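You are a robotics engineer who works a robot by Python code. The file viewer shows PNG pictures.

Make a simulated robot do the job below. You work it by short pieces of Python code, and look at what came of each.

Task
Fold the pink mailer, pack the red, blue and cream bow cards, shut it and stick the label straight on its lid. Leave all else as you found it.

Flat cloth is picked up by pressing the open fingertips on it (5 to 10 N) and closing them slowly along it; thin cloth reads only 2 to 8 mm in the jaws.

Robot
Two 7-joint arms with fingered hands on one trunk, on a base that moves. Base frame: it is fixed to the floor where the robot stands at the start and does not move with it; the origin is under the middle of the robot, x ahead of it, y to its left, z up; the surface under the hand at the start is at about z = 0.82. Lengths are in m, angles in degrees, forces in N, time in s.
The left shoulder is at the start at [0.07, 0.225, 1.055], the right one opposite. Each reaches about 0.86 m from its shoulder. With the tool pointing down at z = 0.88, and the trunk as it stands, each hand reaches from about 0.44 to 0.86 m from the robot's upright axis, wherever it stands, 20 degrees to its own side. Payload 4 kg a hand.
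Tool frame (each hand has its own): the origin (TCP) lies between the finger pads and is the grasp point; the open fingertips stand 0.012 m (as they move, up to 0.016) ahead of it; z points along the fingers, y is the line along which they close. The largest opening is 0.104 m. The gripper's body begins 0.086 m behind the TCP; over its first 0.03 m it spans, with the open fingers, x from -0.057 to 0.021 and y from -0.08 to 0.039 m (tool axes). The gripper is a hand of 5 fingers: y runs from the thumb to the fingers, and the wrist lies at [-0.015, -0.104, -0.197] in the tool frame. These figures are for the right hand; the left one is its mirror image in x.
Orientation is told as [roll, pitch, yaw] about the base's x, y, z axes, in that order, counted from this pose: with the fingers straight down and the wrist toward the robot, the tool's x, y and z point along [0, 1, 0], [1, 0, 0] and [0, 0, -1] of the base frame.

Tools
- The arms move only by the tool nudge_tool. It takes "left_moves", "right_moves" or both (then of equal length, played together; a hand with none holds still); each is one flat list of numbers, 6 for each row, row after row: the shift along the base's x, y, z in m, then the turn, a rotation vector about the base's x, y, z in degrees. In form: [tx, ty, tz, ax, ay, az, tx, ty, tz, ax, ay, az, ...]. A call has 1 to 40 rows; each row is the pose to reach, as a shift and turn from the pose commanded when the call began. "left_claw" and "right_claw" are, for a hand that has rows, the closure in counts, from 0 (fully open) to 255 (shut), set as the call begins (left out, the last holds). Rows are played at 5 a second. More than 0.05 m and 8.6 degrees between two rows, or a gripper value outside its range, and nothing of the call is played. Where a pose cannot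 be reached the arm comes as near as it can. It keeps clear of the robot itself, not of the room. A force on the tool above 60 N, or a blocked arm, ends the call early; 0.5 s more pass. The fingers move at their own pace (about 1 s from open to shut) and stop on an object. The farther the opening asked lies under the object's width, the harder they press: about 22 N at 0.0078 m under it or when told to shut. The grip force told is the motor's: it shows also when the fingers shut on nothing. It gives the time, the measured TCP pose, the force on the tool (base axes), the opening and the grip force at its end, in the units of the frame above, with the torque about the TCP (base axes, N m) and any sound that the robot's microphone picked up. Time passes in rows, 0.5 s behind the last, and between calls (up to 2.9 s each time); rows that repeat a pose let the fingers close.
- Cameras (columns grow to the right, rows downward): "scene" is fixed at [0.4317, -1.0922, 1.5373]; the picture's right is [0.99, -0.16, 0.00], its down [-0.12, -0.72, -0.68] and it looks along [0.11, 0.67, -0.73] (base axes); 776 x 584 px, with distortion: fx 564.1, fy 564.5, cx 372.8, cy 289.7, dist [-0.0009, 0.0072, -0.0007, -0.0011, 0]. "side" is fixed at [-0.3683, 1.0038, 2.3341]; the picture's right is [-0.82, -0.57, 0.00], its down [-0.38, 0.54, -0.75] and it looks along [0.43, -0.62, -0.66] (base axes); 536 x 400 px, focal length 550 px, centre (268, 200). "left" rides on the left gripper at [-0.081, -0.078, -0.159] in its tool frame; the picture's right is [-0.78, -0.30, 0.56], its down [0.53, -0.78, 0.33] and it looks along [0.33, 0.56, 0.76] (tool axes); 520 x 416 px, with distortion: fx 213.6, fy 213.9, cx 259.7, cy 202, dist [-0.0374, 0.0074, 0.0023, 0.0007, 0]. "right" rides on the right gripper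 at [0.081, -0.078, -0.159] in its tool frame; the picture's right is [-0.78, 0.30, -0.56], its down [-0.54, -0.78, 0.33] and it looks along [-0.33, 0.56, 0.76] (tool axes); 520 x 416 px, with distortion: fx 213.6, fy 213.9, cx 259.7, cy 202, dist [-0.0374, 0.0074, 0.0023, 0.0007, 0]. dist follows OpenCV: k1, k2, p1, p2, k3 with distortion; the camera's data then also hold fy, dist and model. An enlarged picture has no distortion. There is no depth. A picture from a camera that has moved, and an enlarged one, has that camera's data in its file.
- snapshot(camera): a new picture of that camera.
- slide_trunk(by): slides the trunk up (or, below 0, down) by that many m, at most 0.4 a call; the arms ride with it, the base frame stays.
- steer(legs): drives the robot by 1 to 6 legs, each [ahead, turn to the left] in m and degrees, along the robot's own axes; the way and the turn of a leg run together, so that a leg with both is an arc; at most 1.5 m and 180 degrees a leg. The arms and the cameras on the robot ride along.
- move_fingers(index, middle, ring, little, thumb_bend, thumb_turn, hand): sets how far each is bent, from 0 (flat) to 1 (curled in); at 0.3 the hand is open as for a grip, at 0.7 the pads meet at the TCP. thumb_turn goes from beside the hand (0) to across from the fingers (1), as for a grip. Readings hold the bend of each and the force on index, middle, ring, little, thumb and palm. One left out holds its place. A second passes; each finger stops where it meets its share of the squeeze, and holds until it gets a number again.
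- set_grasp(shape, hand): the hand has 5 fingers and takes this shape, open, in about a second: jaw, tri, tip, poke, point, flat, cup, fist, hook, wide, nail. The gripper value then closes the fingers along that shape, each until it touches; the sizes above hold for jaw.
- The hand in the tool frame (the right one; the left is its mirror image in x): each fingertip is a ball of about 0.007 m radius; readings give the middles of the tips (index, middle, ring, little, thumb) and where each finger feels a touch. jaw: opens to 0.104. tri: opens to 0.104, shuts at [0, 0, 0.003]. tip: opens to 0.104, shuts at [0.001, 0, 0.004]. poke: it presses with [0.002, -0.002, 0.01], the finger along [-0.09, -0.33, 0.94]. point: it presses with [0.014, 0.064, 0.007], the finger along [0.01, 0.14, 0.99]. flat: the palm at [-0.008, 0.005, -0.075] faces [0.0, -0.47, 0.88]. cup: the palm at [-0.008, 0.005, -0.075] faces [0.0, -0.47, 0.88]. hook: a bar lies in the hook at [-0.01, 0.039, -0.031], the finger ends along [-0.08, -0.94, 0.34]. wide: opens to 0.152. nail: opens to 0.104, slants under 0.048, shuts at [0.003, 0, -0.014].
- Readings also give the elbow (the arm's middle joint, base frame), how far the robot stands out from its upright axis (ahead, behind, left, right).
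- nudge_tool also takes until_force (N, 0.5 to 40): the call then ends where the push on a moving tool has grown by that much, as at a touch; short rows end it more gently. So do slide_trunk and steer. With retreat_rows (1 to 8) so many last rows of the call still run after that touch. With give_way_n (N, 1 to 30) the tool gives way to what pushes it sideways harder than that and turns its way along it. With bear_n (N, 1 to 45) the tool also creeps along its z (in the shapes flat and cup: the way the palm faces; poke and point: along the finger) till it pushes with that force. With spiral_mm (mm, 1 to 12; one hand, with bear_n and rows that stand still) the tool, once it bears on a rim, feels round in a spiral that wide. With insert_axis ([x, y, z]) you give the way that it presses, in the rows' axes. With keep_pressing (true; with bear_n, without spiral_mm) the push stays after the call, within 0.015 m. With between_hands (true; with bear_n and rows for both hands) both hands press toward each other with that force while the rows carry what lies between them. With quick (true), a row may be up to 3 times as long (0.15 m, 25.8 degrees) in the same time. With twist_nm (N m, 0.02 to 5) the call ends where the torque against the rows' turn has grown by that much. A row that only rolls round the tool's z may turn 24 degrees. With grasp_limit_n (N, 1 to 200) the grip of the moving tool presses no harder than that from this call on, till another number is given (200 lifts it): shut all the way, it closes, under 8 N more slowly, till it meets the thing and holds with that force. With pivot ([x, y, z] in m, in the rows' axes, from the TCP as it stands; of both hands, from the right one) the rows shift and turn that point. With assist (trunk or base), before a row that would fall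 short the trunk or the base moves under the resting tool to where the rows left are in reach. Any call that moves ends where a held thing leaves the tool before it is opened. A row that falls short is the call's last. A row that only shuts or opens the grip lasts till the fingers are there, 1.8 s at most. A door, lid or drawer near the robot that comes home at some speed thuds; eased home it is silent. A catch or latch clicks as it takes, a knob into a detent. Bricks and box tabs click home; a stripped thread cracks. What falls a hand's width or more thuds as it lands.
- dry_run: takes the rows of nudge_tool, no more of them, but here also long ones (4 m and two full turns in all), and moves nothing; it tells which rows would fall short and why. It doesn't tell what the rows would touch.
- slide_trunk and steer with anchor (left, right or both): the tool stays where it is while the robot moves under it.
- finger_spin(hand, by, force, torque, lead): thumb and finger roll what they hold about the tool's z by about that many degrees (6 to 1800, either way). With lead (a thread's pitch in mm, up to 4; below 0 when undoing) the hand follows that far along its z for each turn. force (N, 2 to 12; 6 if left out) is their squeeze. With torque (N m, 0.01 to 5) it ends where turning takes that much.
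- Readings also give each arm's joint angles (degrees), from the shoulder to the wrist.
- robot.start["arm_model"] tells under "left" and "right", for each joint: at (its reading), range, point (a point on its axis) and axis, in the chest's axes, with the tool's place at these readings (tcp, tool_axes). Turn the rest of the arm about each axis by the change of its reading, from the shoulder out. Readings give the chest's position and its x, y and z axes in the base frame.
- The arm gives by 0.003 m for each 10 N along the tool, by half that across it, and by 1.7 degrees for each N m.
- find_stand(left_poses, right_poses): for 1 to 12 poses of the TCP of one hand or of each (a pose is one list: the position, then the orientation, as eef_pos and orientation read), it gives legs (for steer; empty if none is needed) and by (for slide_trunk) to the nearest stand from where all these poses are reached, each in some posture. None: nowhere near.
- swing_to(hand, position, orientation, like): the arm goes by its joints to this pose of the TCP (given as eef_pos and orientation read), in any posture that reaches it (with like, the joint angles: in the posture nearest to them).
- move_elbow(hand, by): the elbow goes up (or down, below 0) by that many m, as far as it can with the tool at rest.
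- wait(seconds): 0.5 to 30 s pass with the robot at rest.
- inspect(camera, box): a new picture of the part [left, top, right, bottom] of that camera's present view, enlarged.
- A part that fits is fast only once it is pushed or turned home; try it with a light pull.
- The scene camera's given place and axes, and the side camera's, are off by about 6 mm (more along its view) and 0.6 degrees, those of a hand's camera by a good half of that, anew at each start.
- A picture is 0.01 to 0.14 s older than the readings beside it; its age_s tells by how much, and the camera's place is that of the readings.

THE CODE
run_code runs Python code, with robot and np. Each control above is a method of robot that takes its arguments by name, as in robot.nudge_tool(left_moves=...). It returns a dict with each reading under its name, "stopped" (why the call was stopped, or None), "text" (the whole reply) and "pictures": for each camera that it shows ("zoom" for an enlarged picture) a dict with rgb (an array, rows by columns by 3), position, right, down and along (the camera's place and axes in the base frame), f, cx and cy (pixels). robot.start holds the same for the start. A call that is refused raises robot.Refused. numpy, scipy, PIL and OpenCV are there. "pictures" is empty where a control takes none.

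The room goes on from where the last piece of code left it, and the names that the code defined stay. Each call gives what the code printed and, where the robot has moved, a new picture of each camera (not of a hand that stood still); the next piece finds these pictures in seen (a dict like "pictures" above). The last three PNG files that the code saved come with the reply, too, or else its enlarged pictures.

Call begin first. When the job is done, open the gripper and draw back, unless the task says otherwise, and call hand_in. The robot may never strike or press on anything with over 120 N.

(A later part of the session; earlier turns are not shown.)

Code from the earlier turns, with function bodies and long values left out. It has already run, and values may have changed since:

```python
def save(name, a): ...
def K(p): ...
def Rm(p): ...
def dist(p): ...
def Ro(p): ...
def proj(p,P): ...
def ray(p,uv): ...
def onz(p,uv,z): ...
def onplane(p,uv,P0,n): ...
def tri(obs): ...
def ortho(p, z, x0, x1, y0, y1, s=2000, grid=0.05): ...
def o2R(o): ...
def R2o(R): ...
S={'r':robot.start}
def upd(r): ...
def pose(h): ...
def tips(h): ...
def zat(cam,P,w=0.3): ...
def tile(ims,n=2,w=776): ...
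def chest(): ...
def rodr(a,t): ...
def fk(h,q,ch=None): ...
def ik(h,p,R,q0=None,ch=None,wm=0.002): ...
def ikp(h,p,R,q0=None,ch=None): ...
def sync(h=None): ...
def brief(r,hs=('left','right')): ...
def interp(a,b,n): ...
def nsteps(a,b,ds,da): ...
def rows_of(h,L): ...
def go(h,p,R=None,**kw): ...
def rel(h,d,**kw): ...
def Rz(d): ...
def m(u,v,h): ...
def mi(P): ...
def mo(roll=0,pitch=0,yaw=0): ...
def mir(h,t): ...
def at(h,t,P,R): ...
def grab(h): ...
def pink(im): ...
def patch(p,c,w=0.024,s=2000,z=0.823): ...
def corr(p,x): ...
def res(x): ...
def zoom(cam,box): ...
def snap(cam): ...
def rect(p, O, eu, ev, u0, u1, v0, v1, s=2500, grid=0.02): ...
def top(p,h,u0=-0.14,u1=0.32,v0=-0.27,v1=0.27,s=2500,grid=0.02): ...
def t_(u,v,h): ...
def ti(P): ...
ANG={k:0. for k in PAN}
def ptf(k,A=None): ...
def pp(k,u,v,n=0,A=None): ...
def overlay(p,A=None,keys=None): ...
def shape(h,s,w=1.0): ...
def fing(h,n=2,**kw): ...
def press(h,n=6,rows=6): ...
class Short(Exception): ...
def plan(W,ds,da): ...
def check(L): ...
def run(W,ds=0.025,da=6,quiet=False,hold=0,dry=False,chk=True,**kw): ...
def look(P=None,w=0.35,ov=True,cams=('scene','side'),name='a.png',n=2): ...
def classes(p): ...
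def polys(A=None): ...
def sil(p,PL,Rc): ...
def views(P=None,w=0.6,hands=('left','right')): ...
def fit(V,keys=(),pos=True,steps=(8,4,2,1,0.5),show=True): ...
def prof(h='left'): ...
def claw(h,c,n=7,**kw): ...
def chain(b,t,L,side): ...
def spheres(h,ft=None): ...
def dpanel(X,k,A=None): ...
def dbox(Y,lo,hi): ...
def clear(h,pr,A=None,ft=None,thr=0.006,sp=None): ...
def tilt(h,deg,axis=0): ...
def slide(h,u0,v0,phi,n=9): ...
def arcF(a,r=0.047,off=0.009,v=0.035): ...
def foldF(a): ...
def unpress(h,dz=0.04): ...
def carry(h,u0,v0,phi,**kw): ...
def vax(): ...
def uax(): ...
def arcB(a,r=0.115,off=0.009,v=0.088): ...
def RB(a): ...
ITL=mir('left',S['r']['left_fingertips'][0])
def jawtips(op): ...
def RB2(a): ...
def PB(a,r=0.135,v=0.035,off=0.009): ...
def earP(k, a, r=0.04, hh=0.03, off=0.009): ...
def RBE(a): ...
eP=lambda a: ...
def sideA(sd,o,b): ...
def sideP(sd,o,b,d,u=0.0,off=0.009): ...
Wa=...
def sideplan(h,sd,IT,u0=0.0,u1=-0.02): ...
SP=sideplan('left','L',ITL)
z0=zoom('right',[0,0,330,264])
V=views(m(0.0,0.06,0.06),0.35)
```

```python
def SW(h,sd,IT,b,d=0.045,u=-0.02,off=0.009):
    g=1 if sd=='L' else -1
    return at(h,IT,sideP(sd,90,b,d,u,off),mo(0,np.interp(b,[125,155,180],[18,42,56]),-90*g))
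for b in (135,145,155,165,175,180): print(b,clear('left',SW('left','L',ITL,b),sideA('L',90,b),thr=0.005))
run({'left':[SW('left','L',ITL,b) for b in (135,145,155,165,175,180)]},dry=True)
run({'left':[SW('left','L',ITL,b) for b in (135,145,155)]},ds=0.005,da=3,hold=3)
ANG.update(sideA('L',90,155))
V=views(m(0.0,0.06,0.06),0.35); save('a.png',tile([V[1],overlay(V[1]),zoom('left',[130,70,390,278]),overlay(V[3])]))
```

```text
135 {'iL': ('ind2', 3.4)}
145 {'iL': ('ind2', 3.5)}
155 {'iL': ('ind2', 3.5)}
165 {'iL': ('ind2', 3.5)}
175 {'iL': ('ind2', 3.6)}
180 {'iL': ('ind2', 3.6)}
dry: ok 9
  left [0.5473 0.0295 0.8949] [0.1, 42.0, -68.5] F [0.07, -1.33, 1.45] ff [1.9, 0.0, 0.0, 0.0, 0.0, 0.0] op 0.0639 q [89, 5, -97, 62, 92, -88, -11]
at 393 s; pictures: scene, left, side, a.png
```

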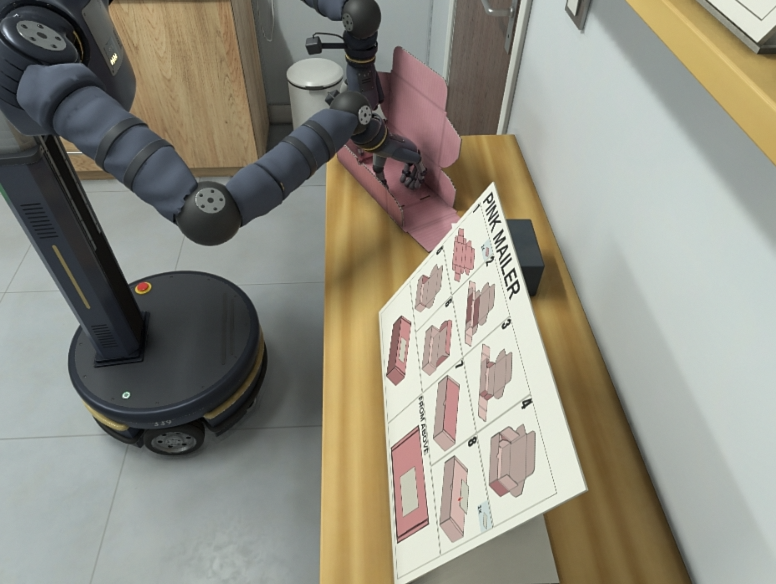

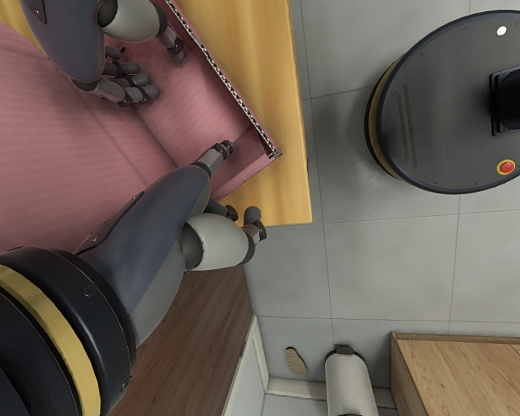

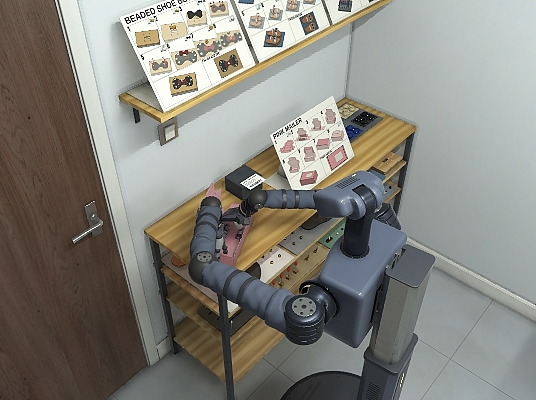

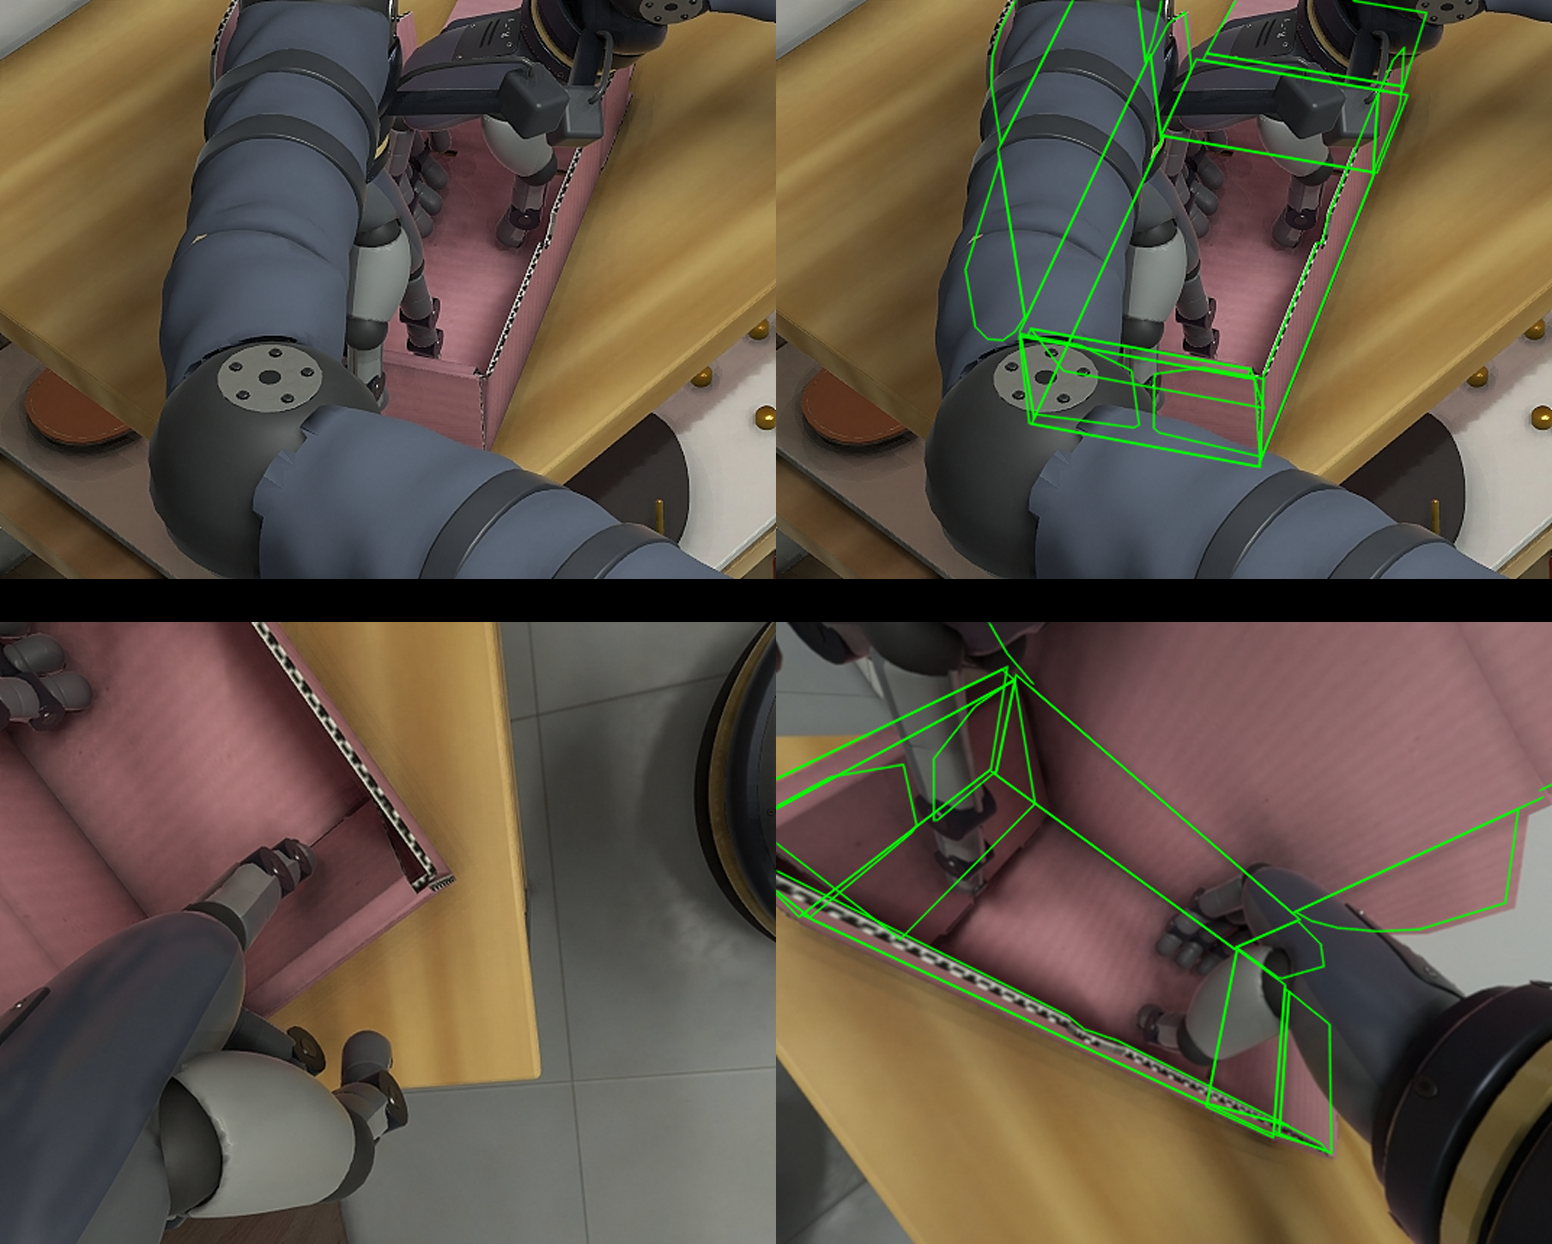

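```python
for b in (165,172,178,183,187):
    r=run({'left':[SW('left','L',ITL,b)]},ds=0.003,da=3,hold=3); print(b,mi(tips('left'))[0])
    if 'click' in r['text'].lower() or np.linalg.norm(r['left_mean force'])>7: break
print([l for l in r['text'].split('\n') if ':' not in l or not l.startswith(('left','right'))])
ANG.update(sideA('L',90,180))
V=views(m(0.0,0.06,0.06),0.35); save('a.png',tile([zoom('right',[0,60,260,268]),V[0],zoom('left',[130,70,390,278]),overlay(V[3])]))
```

```text
left [0.5472 0.0312 0.8982] [0.0, 47.5, -68.4] F [0.24, -0.64, 2.06] ff [1.9, 0.0, 0.1, 0.0, 0.1, 0.1] op 0.0639 q [89, 1, -99, 56, 92, -93, -13]
165 [-0.0206  0.0769  0.0248]
  left [0.5472 0.0314 0.9015] [0.3, 51.1, -68.5] F [1.24, -2.47, 2.95] ff [3.6, 0.0, 0.1, 0.1, 0.1, 0.1] op 0.0653 q [90, -2, -100, 52, 92, -96, -14]
172 [-0.0199  0.0789  0.0221]
  off left 0.005 0.7
  left [0.5468 0.0297 0.9046] [0.2, 54.3, -68.4] F [2.18, -3.61, 2.64] ff [5.6, 0.0, 0.1, 0.1, 0.0, 0.1] op 0.0672 q [88, -5, -98, 48, 90, -100, -16]
178 [-0.021   0.0774  0.0206]
  off left 0.0065 1.2
  left [0.5466 0.0308 0.9076] [0.2, 54.9, -68.2] F [2.41, -4.96, 3.2] ff [6.2, 0.1, 0.0, 0.0, 0.1, 0.0] op 0.0687 q [88, -5, -98, 48, 90, -100, -16]
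183 [-0.0213  0.0778  0.0223]
  off left 0.0047 1.4
  left [0.545  0.0354 0.9062] [0.2, 54.7, -68.3] F [2.43, -6.51, 2.97] ff [7.5, 0.0, 0.0, 0.0, 0.0, 0.1] op 0.0697 q [88, -4, -98, 49, 89, -100, -16]
187 [-0.0208  0.0806  0.0218]
['t: 398.6', 'trunk travel left (down, up): [-0.648, 0.292]', 'robot x, y, heading: [-0.0017, 0.0013, 0.2]', 'stands out: [0.691, 0.27, 0.308, 0.491]', 'chest position: [-0.0031, -0.0003, 1.1539]', 'chest axes: [[1.0, -0.0001, 0.0022], [0.0001, 1.0, 0.0005], [-0.0022, -0.0005, 1.0]]']
at 399 s; pictures: scene, left, side, a.png
```

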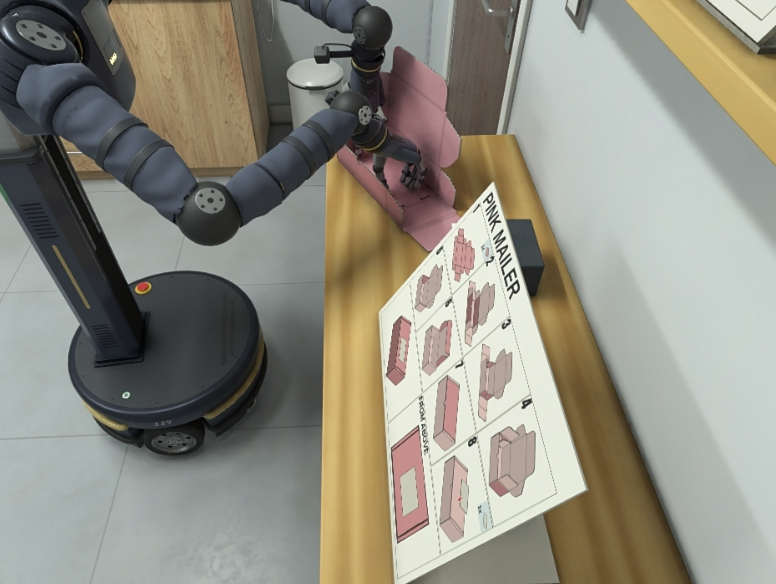

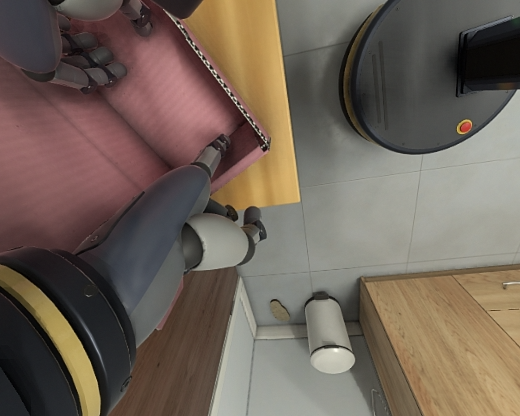

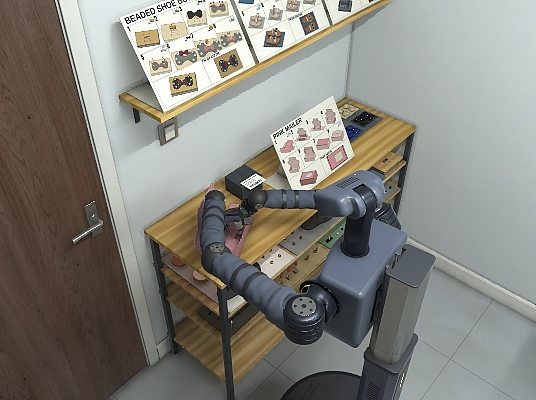

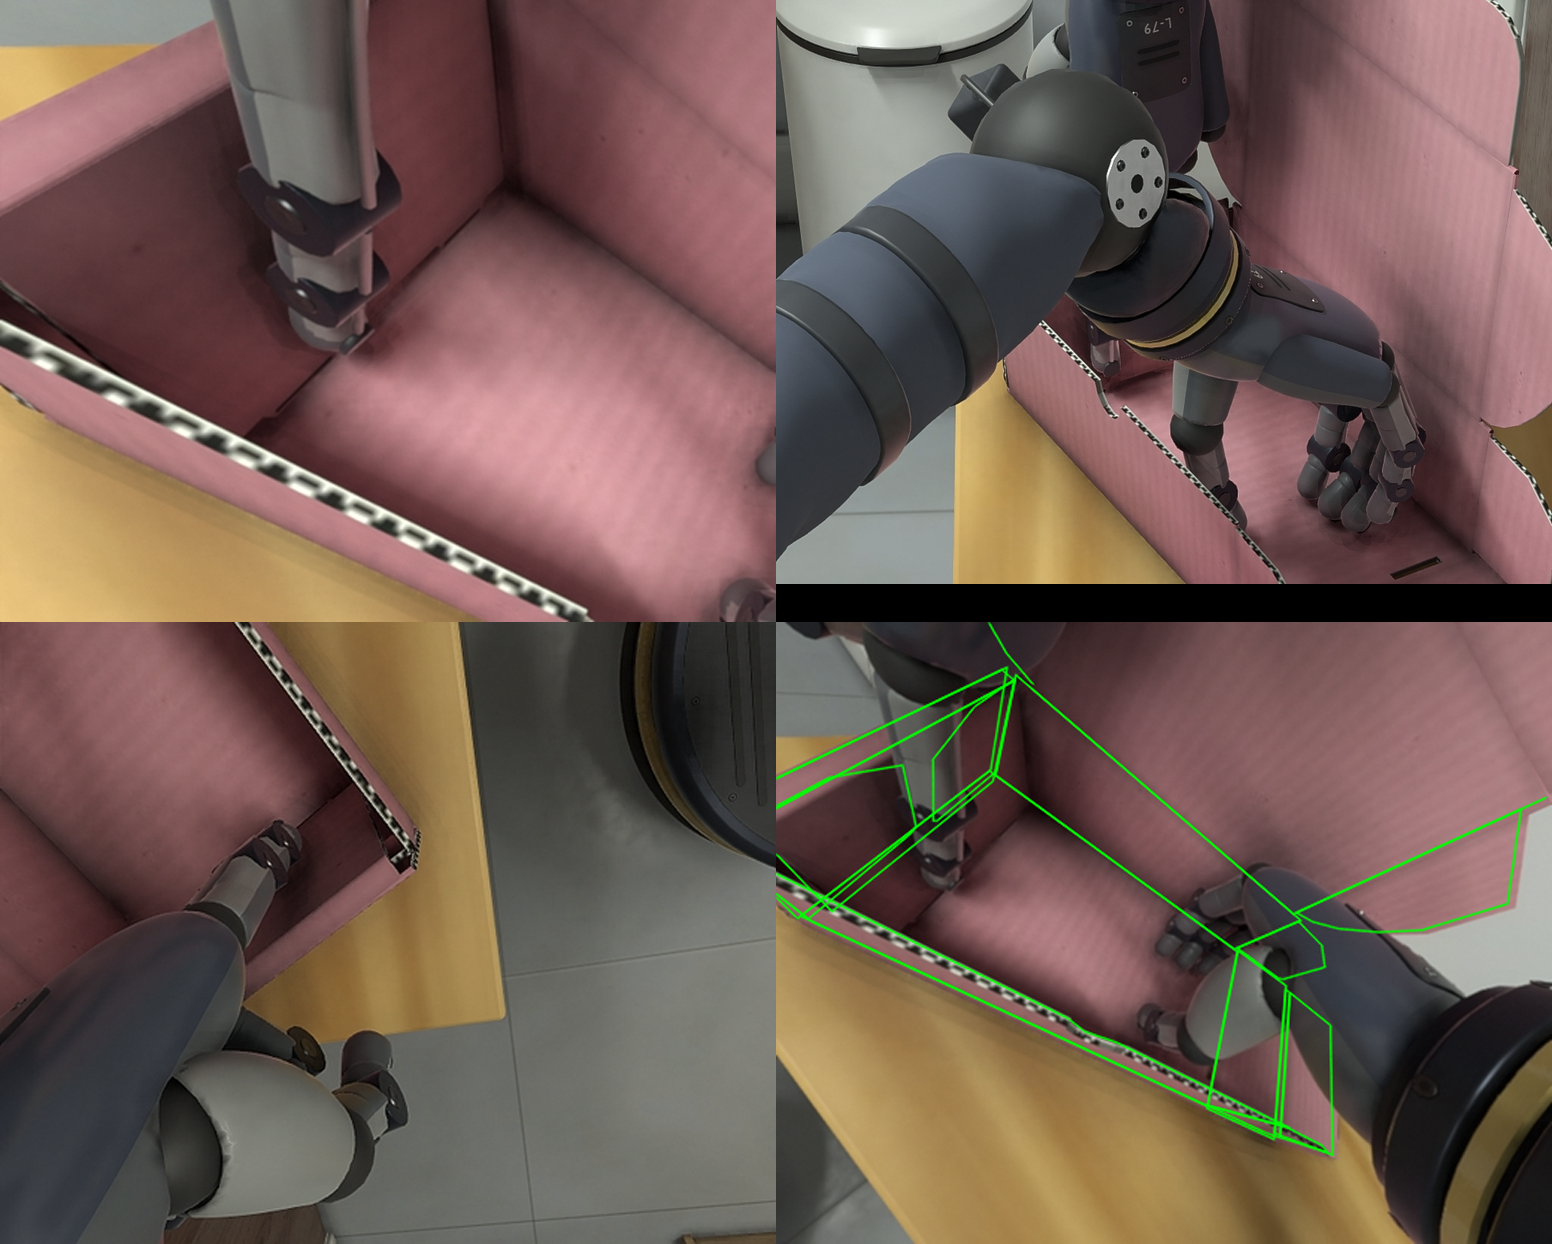

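```python
sync('left')
run({'left':[SW('left','L',ITL,b) for b in (170,160,150,140)]},ds=0.005,da=3,hold=3); print(mi(tips('left'))[0])
z=zoom('right',[0,40,330,304]); ANG.update(sideA('L',90,160)); save('a.png',tile([z,overlay(z)]))
```

```text
off left 0.0045 1.2
  left [0.5476 0.0345 0.8832] [-0.1, 31.1, -69.3] F [0.11, -0.47, 0.66] ff [0.7, 0.0, 0.0, 0.0, 0.1, 0.1] op 0.0629 q [85, 14, -90, 73, 87, -81, -10]
[-0.0196  0.0689  0.0357]
at 401 s; pictures: scene, left, side, a.png
```

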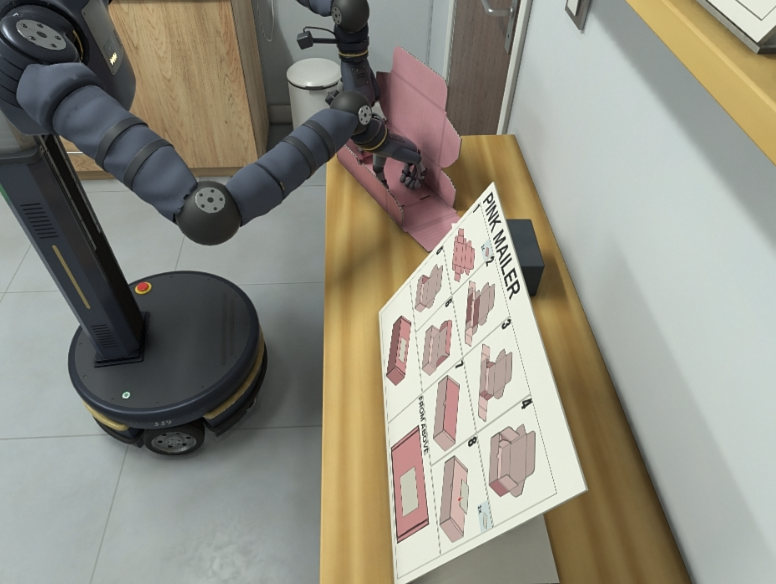

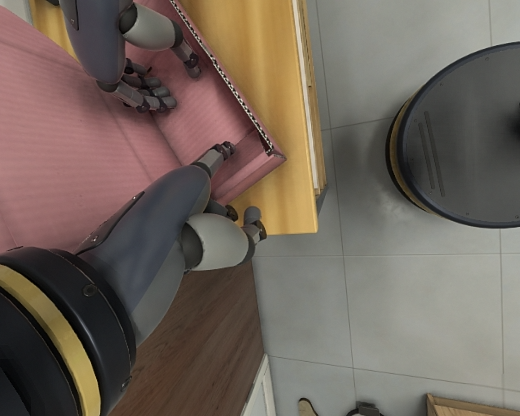

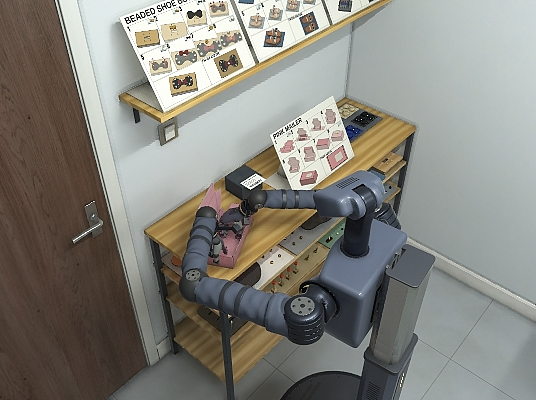

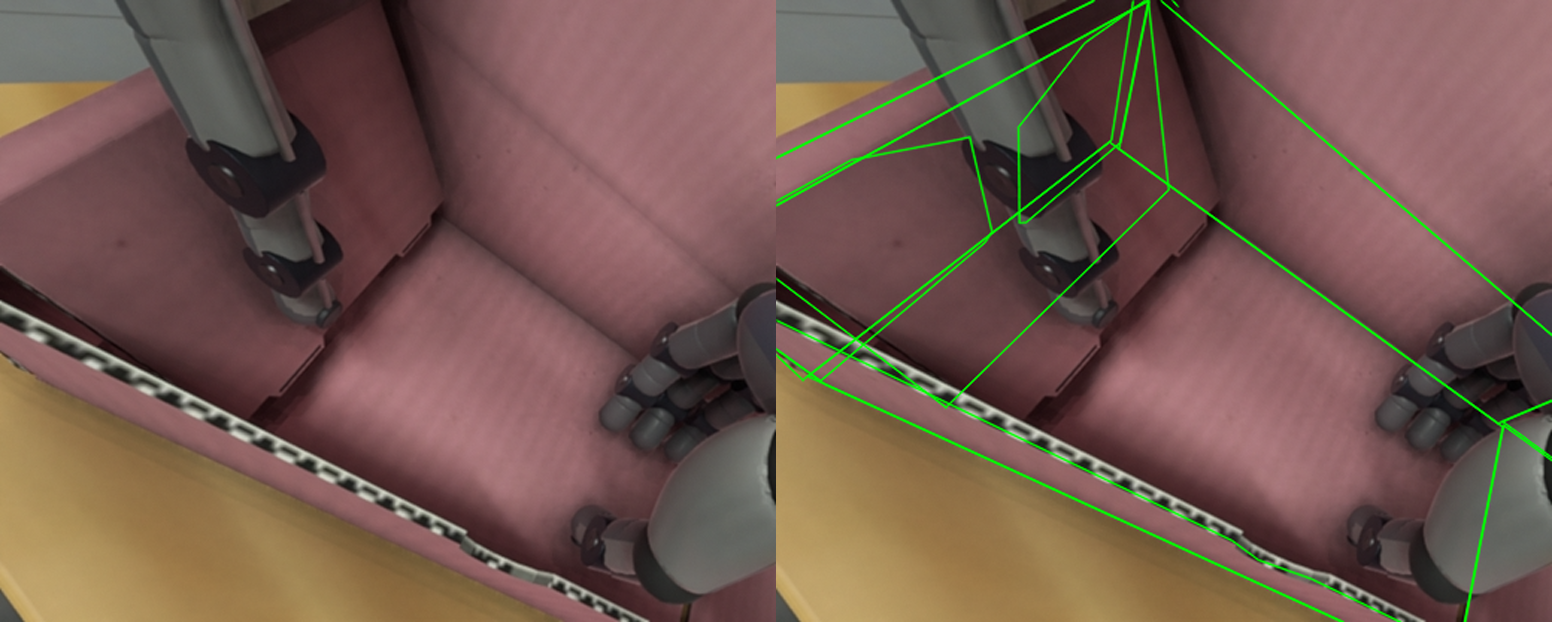

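```python
run({'left':[SW('left','L',ITL,130)]+[w for o,b,w in SP[::-1] if 75<=b<=125]+[at('left',ITL,m(-0.02,0.09,0.115),mo(0,3,-90)),at('left',ITL,m(-0.03,0.13,0.15),mo(0,0,-90))]},ds=0.008,da=4,hold=3)
shape('left','jaw')
ANG.update(oL=75,sL=60,iL=50)
V=views(m(0.0,0.06,0.06),0.35); save('a.png',tile([overlay(p) for p in V]))
```

```text
left [0.5146 0.0867 0.9448] [0.1, 0.5, -68.7] F [-0.31, 0.03, 0.44] ff [0.0, 0.0, 0.0, 0.0, 0.0, 0.0] op 0.0619 q [78, 44, -76, 104, 89, -62, -11]
at 408 s; pictures: scene, left, side, a.png
```

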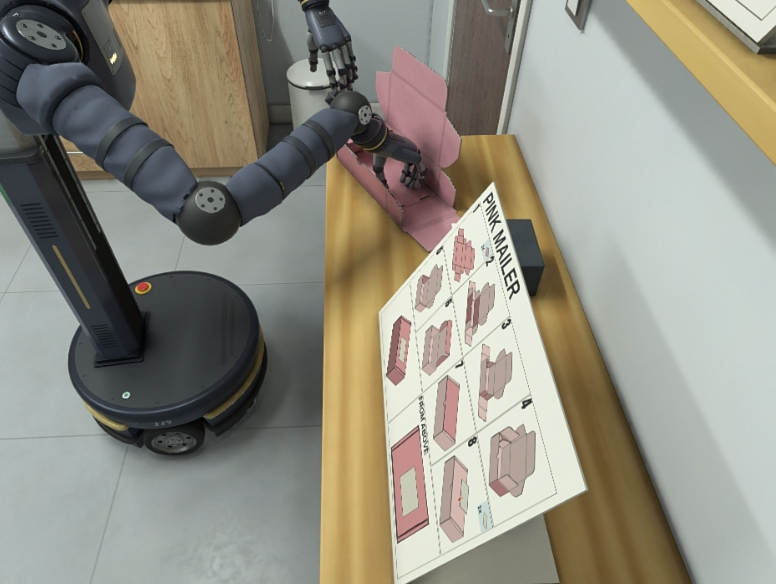

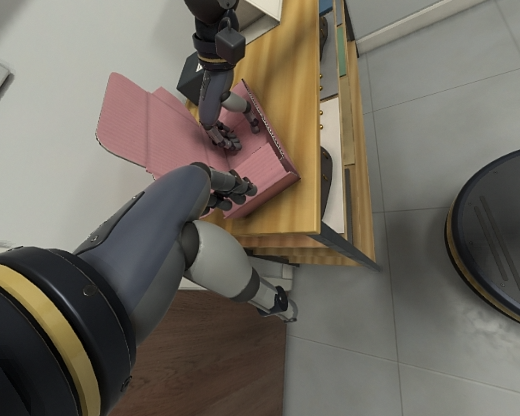

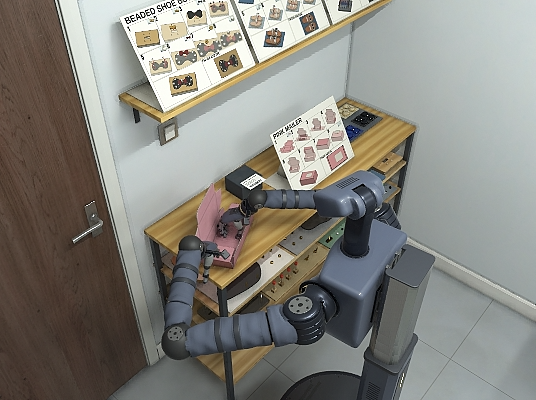

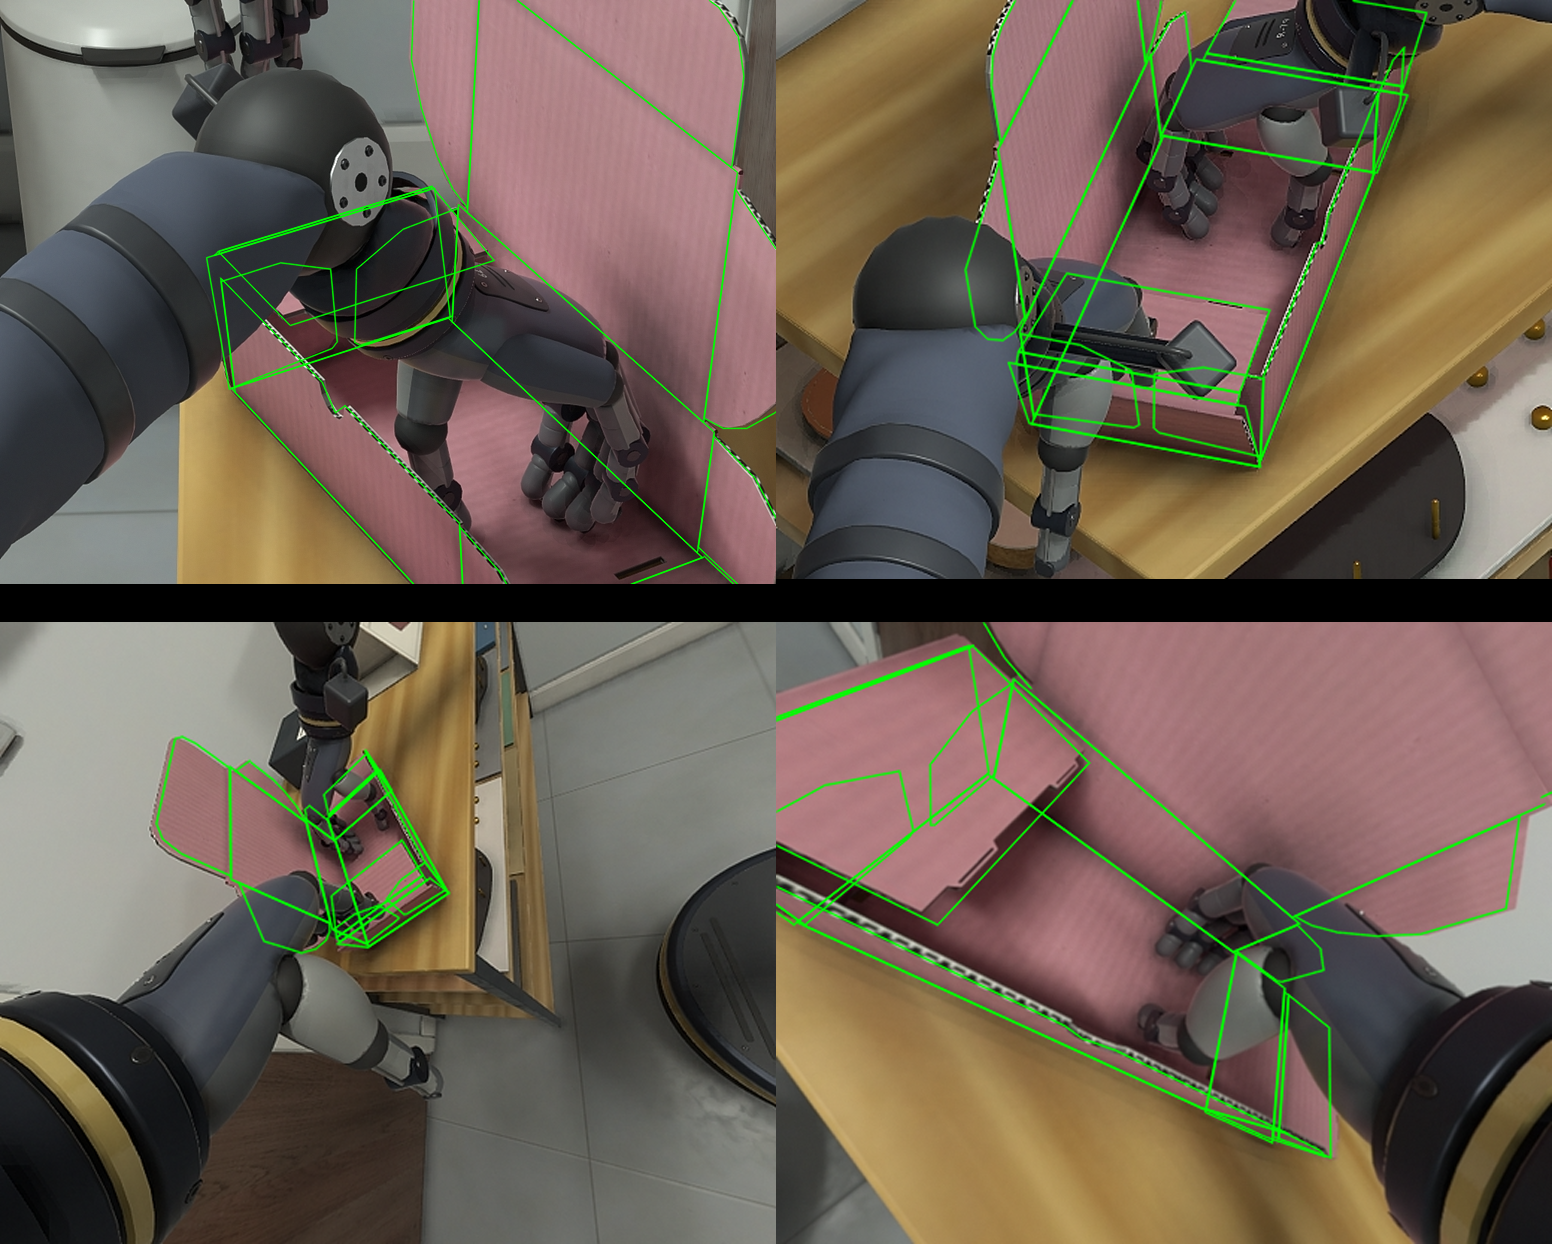

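```python
def opc(op): return int(round(255*(1-op/0.104)))
claw('left',opc(0.043),n=6,grasp_limit_n=200); print(S['r']['left_fingertips'],S['r']['left_opening'])
def TP(h,v,hh,pt,u=-0.016):
    g=1 if h=='left' else -1; th=mir(h,S['r'][h+'_fingertips'][4])
    return at(h,th,m(u,g*v,hh),mo(0,pt,-90*g))
Wp=[TP('left',0.15,0.09,-25),TP('left',0.147,0.052,-25),TP('left',0.1205,0.048,-25),TP('left',0.1205,0.036,-10),TP('left',0.1205,0.026,0)]
for w,A in zip(Wp,[dict(ANG,oL=72)]*2+[sideA('L',90,110),sideA('L',90,125),sideA('L',90,146)]): print(clear('left',w,A))
run({'left':Wp[:2]},ds=0.015,quiet=True)
run({'left':Wp[2:]},ds=0.004,da=3,hold=3); print(mi(tips('left')))
ANG.update(sideA('L',90,146))
z=zoom('right',[0,40,330,304]); save('a.png',tile([z,zoom('left',[130,100,390,308])]))
```

```text
[[-0.0063, 0.0281, 0.0037], [0.0109, 0.0278, 0.0046], [0.0267, 0.0301, 0.0006], [0.0425, 0.0317, -0.0117], [-0.0001, -0.0286, 0.0031]] 0.043
{}
{'iL': ('mid2', -0.1)}
{'oL': ('thumb2', 2.7)}
{'oL': ('thumb2', 2.7), 'iL': ('mid2', -4.5)}
{'oL': ('thumb2', 2.7), 'sL': ('thumb1', 5.7), 'iL': ('mid2', -0.1)}
  left [ 0.5681 -0.0369  0.8499] [0.0, 0.3, -68.5] F [-0.3, -0.02, 0.32] ff [0.2, 0.4, 0.1, 0.0, 0.0, 0.0] op 0.0428 q [73, 21, -84, 81, 81, -52, -11]
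[[-0.0202  0.0636  0.0261]
 [-0.0024  0.0632  0.0264]
 [ 0.0128  0.0618  0.0291]
 [ 0.0286  0.0603  0.0414]
 [-0.0144  0.1203  0.0269]]
at 417 s; pictures: scene, left, side, a.png
```

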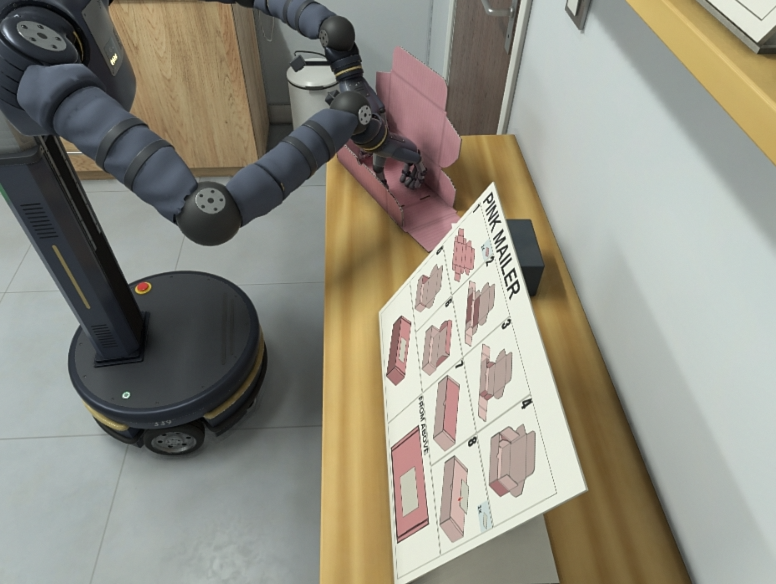

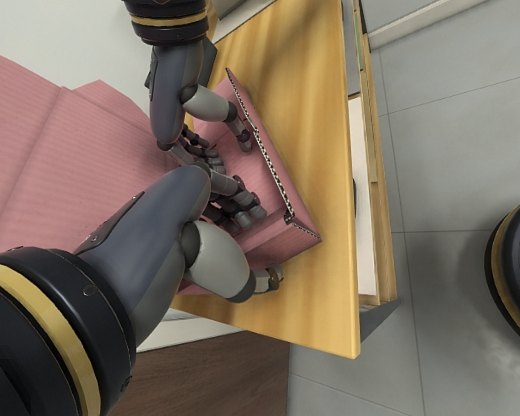

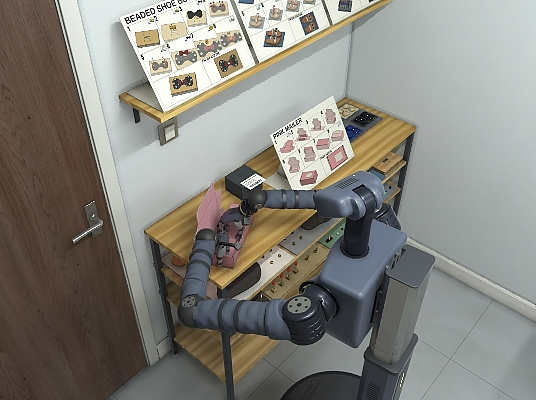

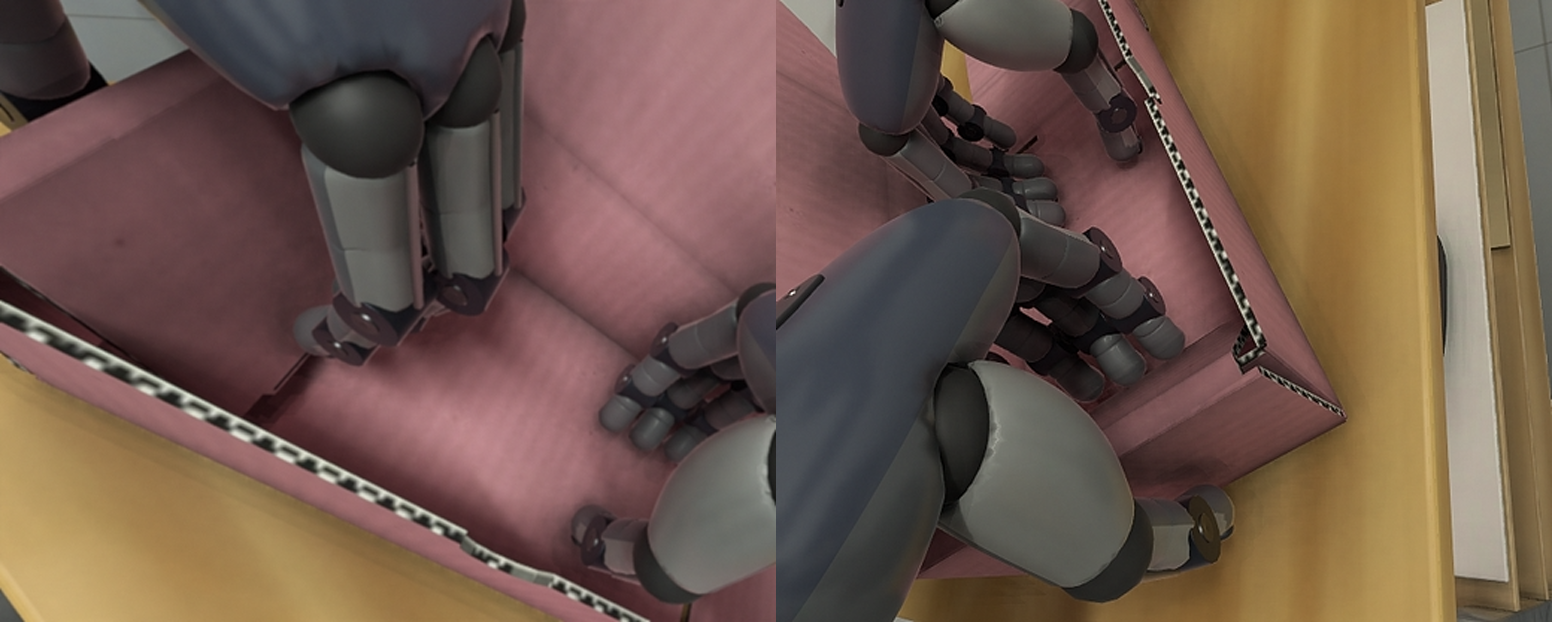

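```python
def pinch_side(h):
    g=1 if h=='left' else -1
    for op,v in ((0.031,0.0975),(0.02,0.102),(0.0,0.1035)):
        go(h,m(-0.016,g*v,0.023),mo(0,0,-90*g),ds=0.003,quiet=True)
        r=claw(h,opc(op),n=7); brief(r,[h]); print(mi(tips(h))[[0,1,2,4]][:,1:].T, r[h+'_grasp_force'])
pinch_side('left')
z=zoom('right',[0,40,330,304]); save('a.png',tile([z,zoom('left',[130,100,390,308])]))
```

```text
left [ 0.5643 -0.0333  0.8439] [0.0, 0.3, -68.5] F [0.29, -0.17, 0.27] ff [0.8, 0.2, 0.0, 0.1, 0.0, 0.1] op 0.0289 q [72, 21, -84, 82, 80, -51, -11]
[[0.0749 0.0744 0.0721 0.1164]
 [0.0202 0.0204 0.0242 0.0209]] 0.0
STOPPED: stopped in row 2 (left hand): the held thing left the tool; the commanded pose is now the measured one
  left [ 0.5644 -0.0332  0.8444] [0.0, 0.3, -68.5] F [-0.3, -1.5, 1.4] ff [0.1, 0.6, 0.0, 0.0, 0.1, 0.1] op 0.0333 q [72, 21, -84, 82, 80, -51, -11]
Traceback (most recent call last):
  File "code54", line 7, in <module>
    pinch_side('left')
    ~~~~~~~~~~^^^^^^^^
  File "code54", line 5, in pinch_side
    go(h,m(-0.016,g*v,0.023),mo(0,0,-90*g),ds=0.003,quiet=True)
    ~~^^^^^^^^^^^^^^^^^^^^^^^^^^^^^^^^^^^^^^^^^^^^^^^^^^^^^^^^^
  File "code6", line 75, in go
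    def go(h,p,R=None,**kw): return run({h:[(p,R)]},**kw)
                                    ~~~^^^^^^^^^^^^^^^^^^
  File "code13", line 39, in run
    if r['stopped'] and 'until_force' not in kw: raise Short('stopped')
                                                 ^^^^^^^^^^^^^^^^^^^^^^
Short: stopped
at 421 s; pictures: scene, left, side
```

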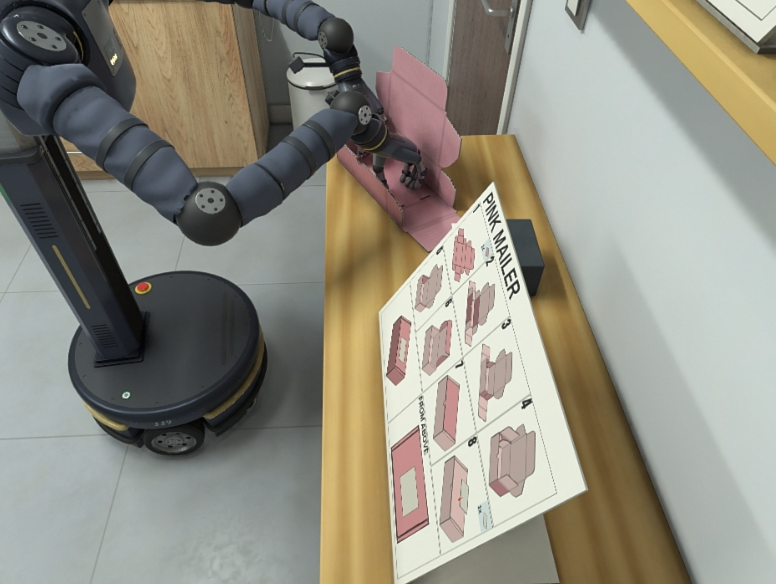

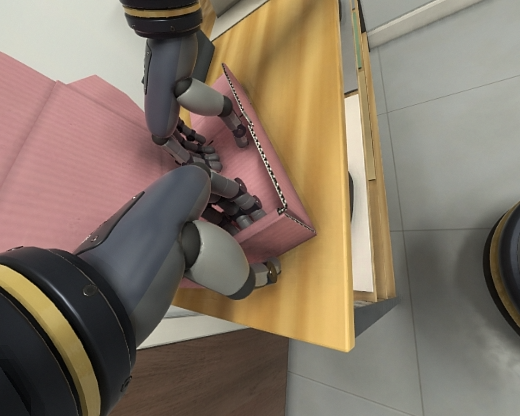

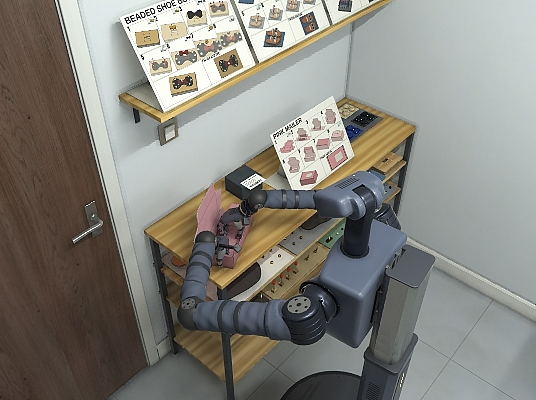

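```python
sync('left')
go('left',m(-0.016,0.101,0.023),mo(0,0,-90),ds=0.003)
r=claw('left',255,n=10); brief(r); print(mi(tips('left'))[[0,1,2,4]][:,1:].T, r['left_grasp_force'])
z=zoom('right',[0,40,330,304]); save('a.png',tile([z,zoom('left',[130,100,390,308])]))
```

```text
left [ 0.5631 -0.0295  0.8421] [0.1, -0.3, -68.8] F [0.4, -2.0, 0.6] ff [0.9, 1.3, 0.1, 0.0, 0.0, 0.0] op 0.0326 q [72, 22, -84, 83, 80, -51, -12]
  left [ 0.5612 -0.0268  0.8405] [0.0, -0.1, -68.9] F [-0.92, 1.0, 0.63] ff [7.1, 2.3, 2.0, 0.1, 16.3, 0.0] op 0.0203 q [72, 22, -84, 83, 81, -51, -12]
  right [ 0.6258 -0.1597  0.8345] [0.2, -0.3, 21.1] F [-0.08, -1.01, 17.5] ff [6.8, 0.0, 0.1, 0.1, 10.4, 0.0] op 0.0352 q [54, 37, -58, 90, 47, -63, 24]
[[0.0861 0.0854 0.0863 0.1139]
 [0.0182 0.0173 0.0206 0.0186]] 21.9
at 425 s; pictures: scene, left, side, a.png
```

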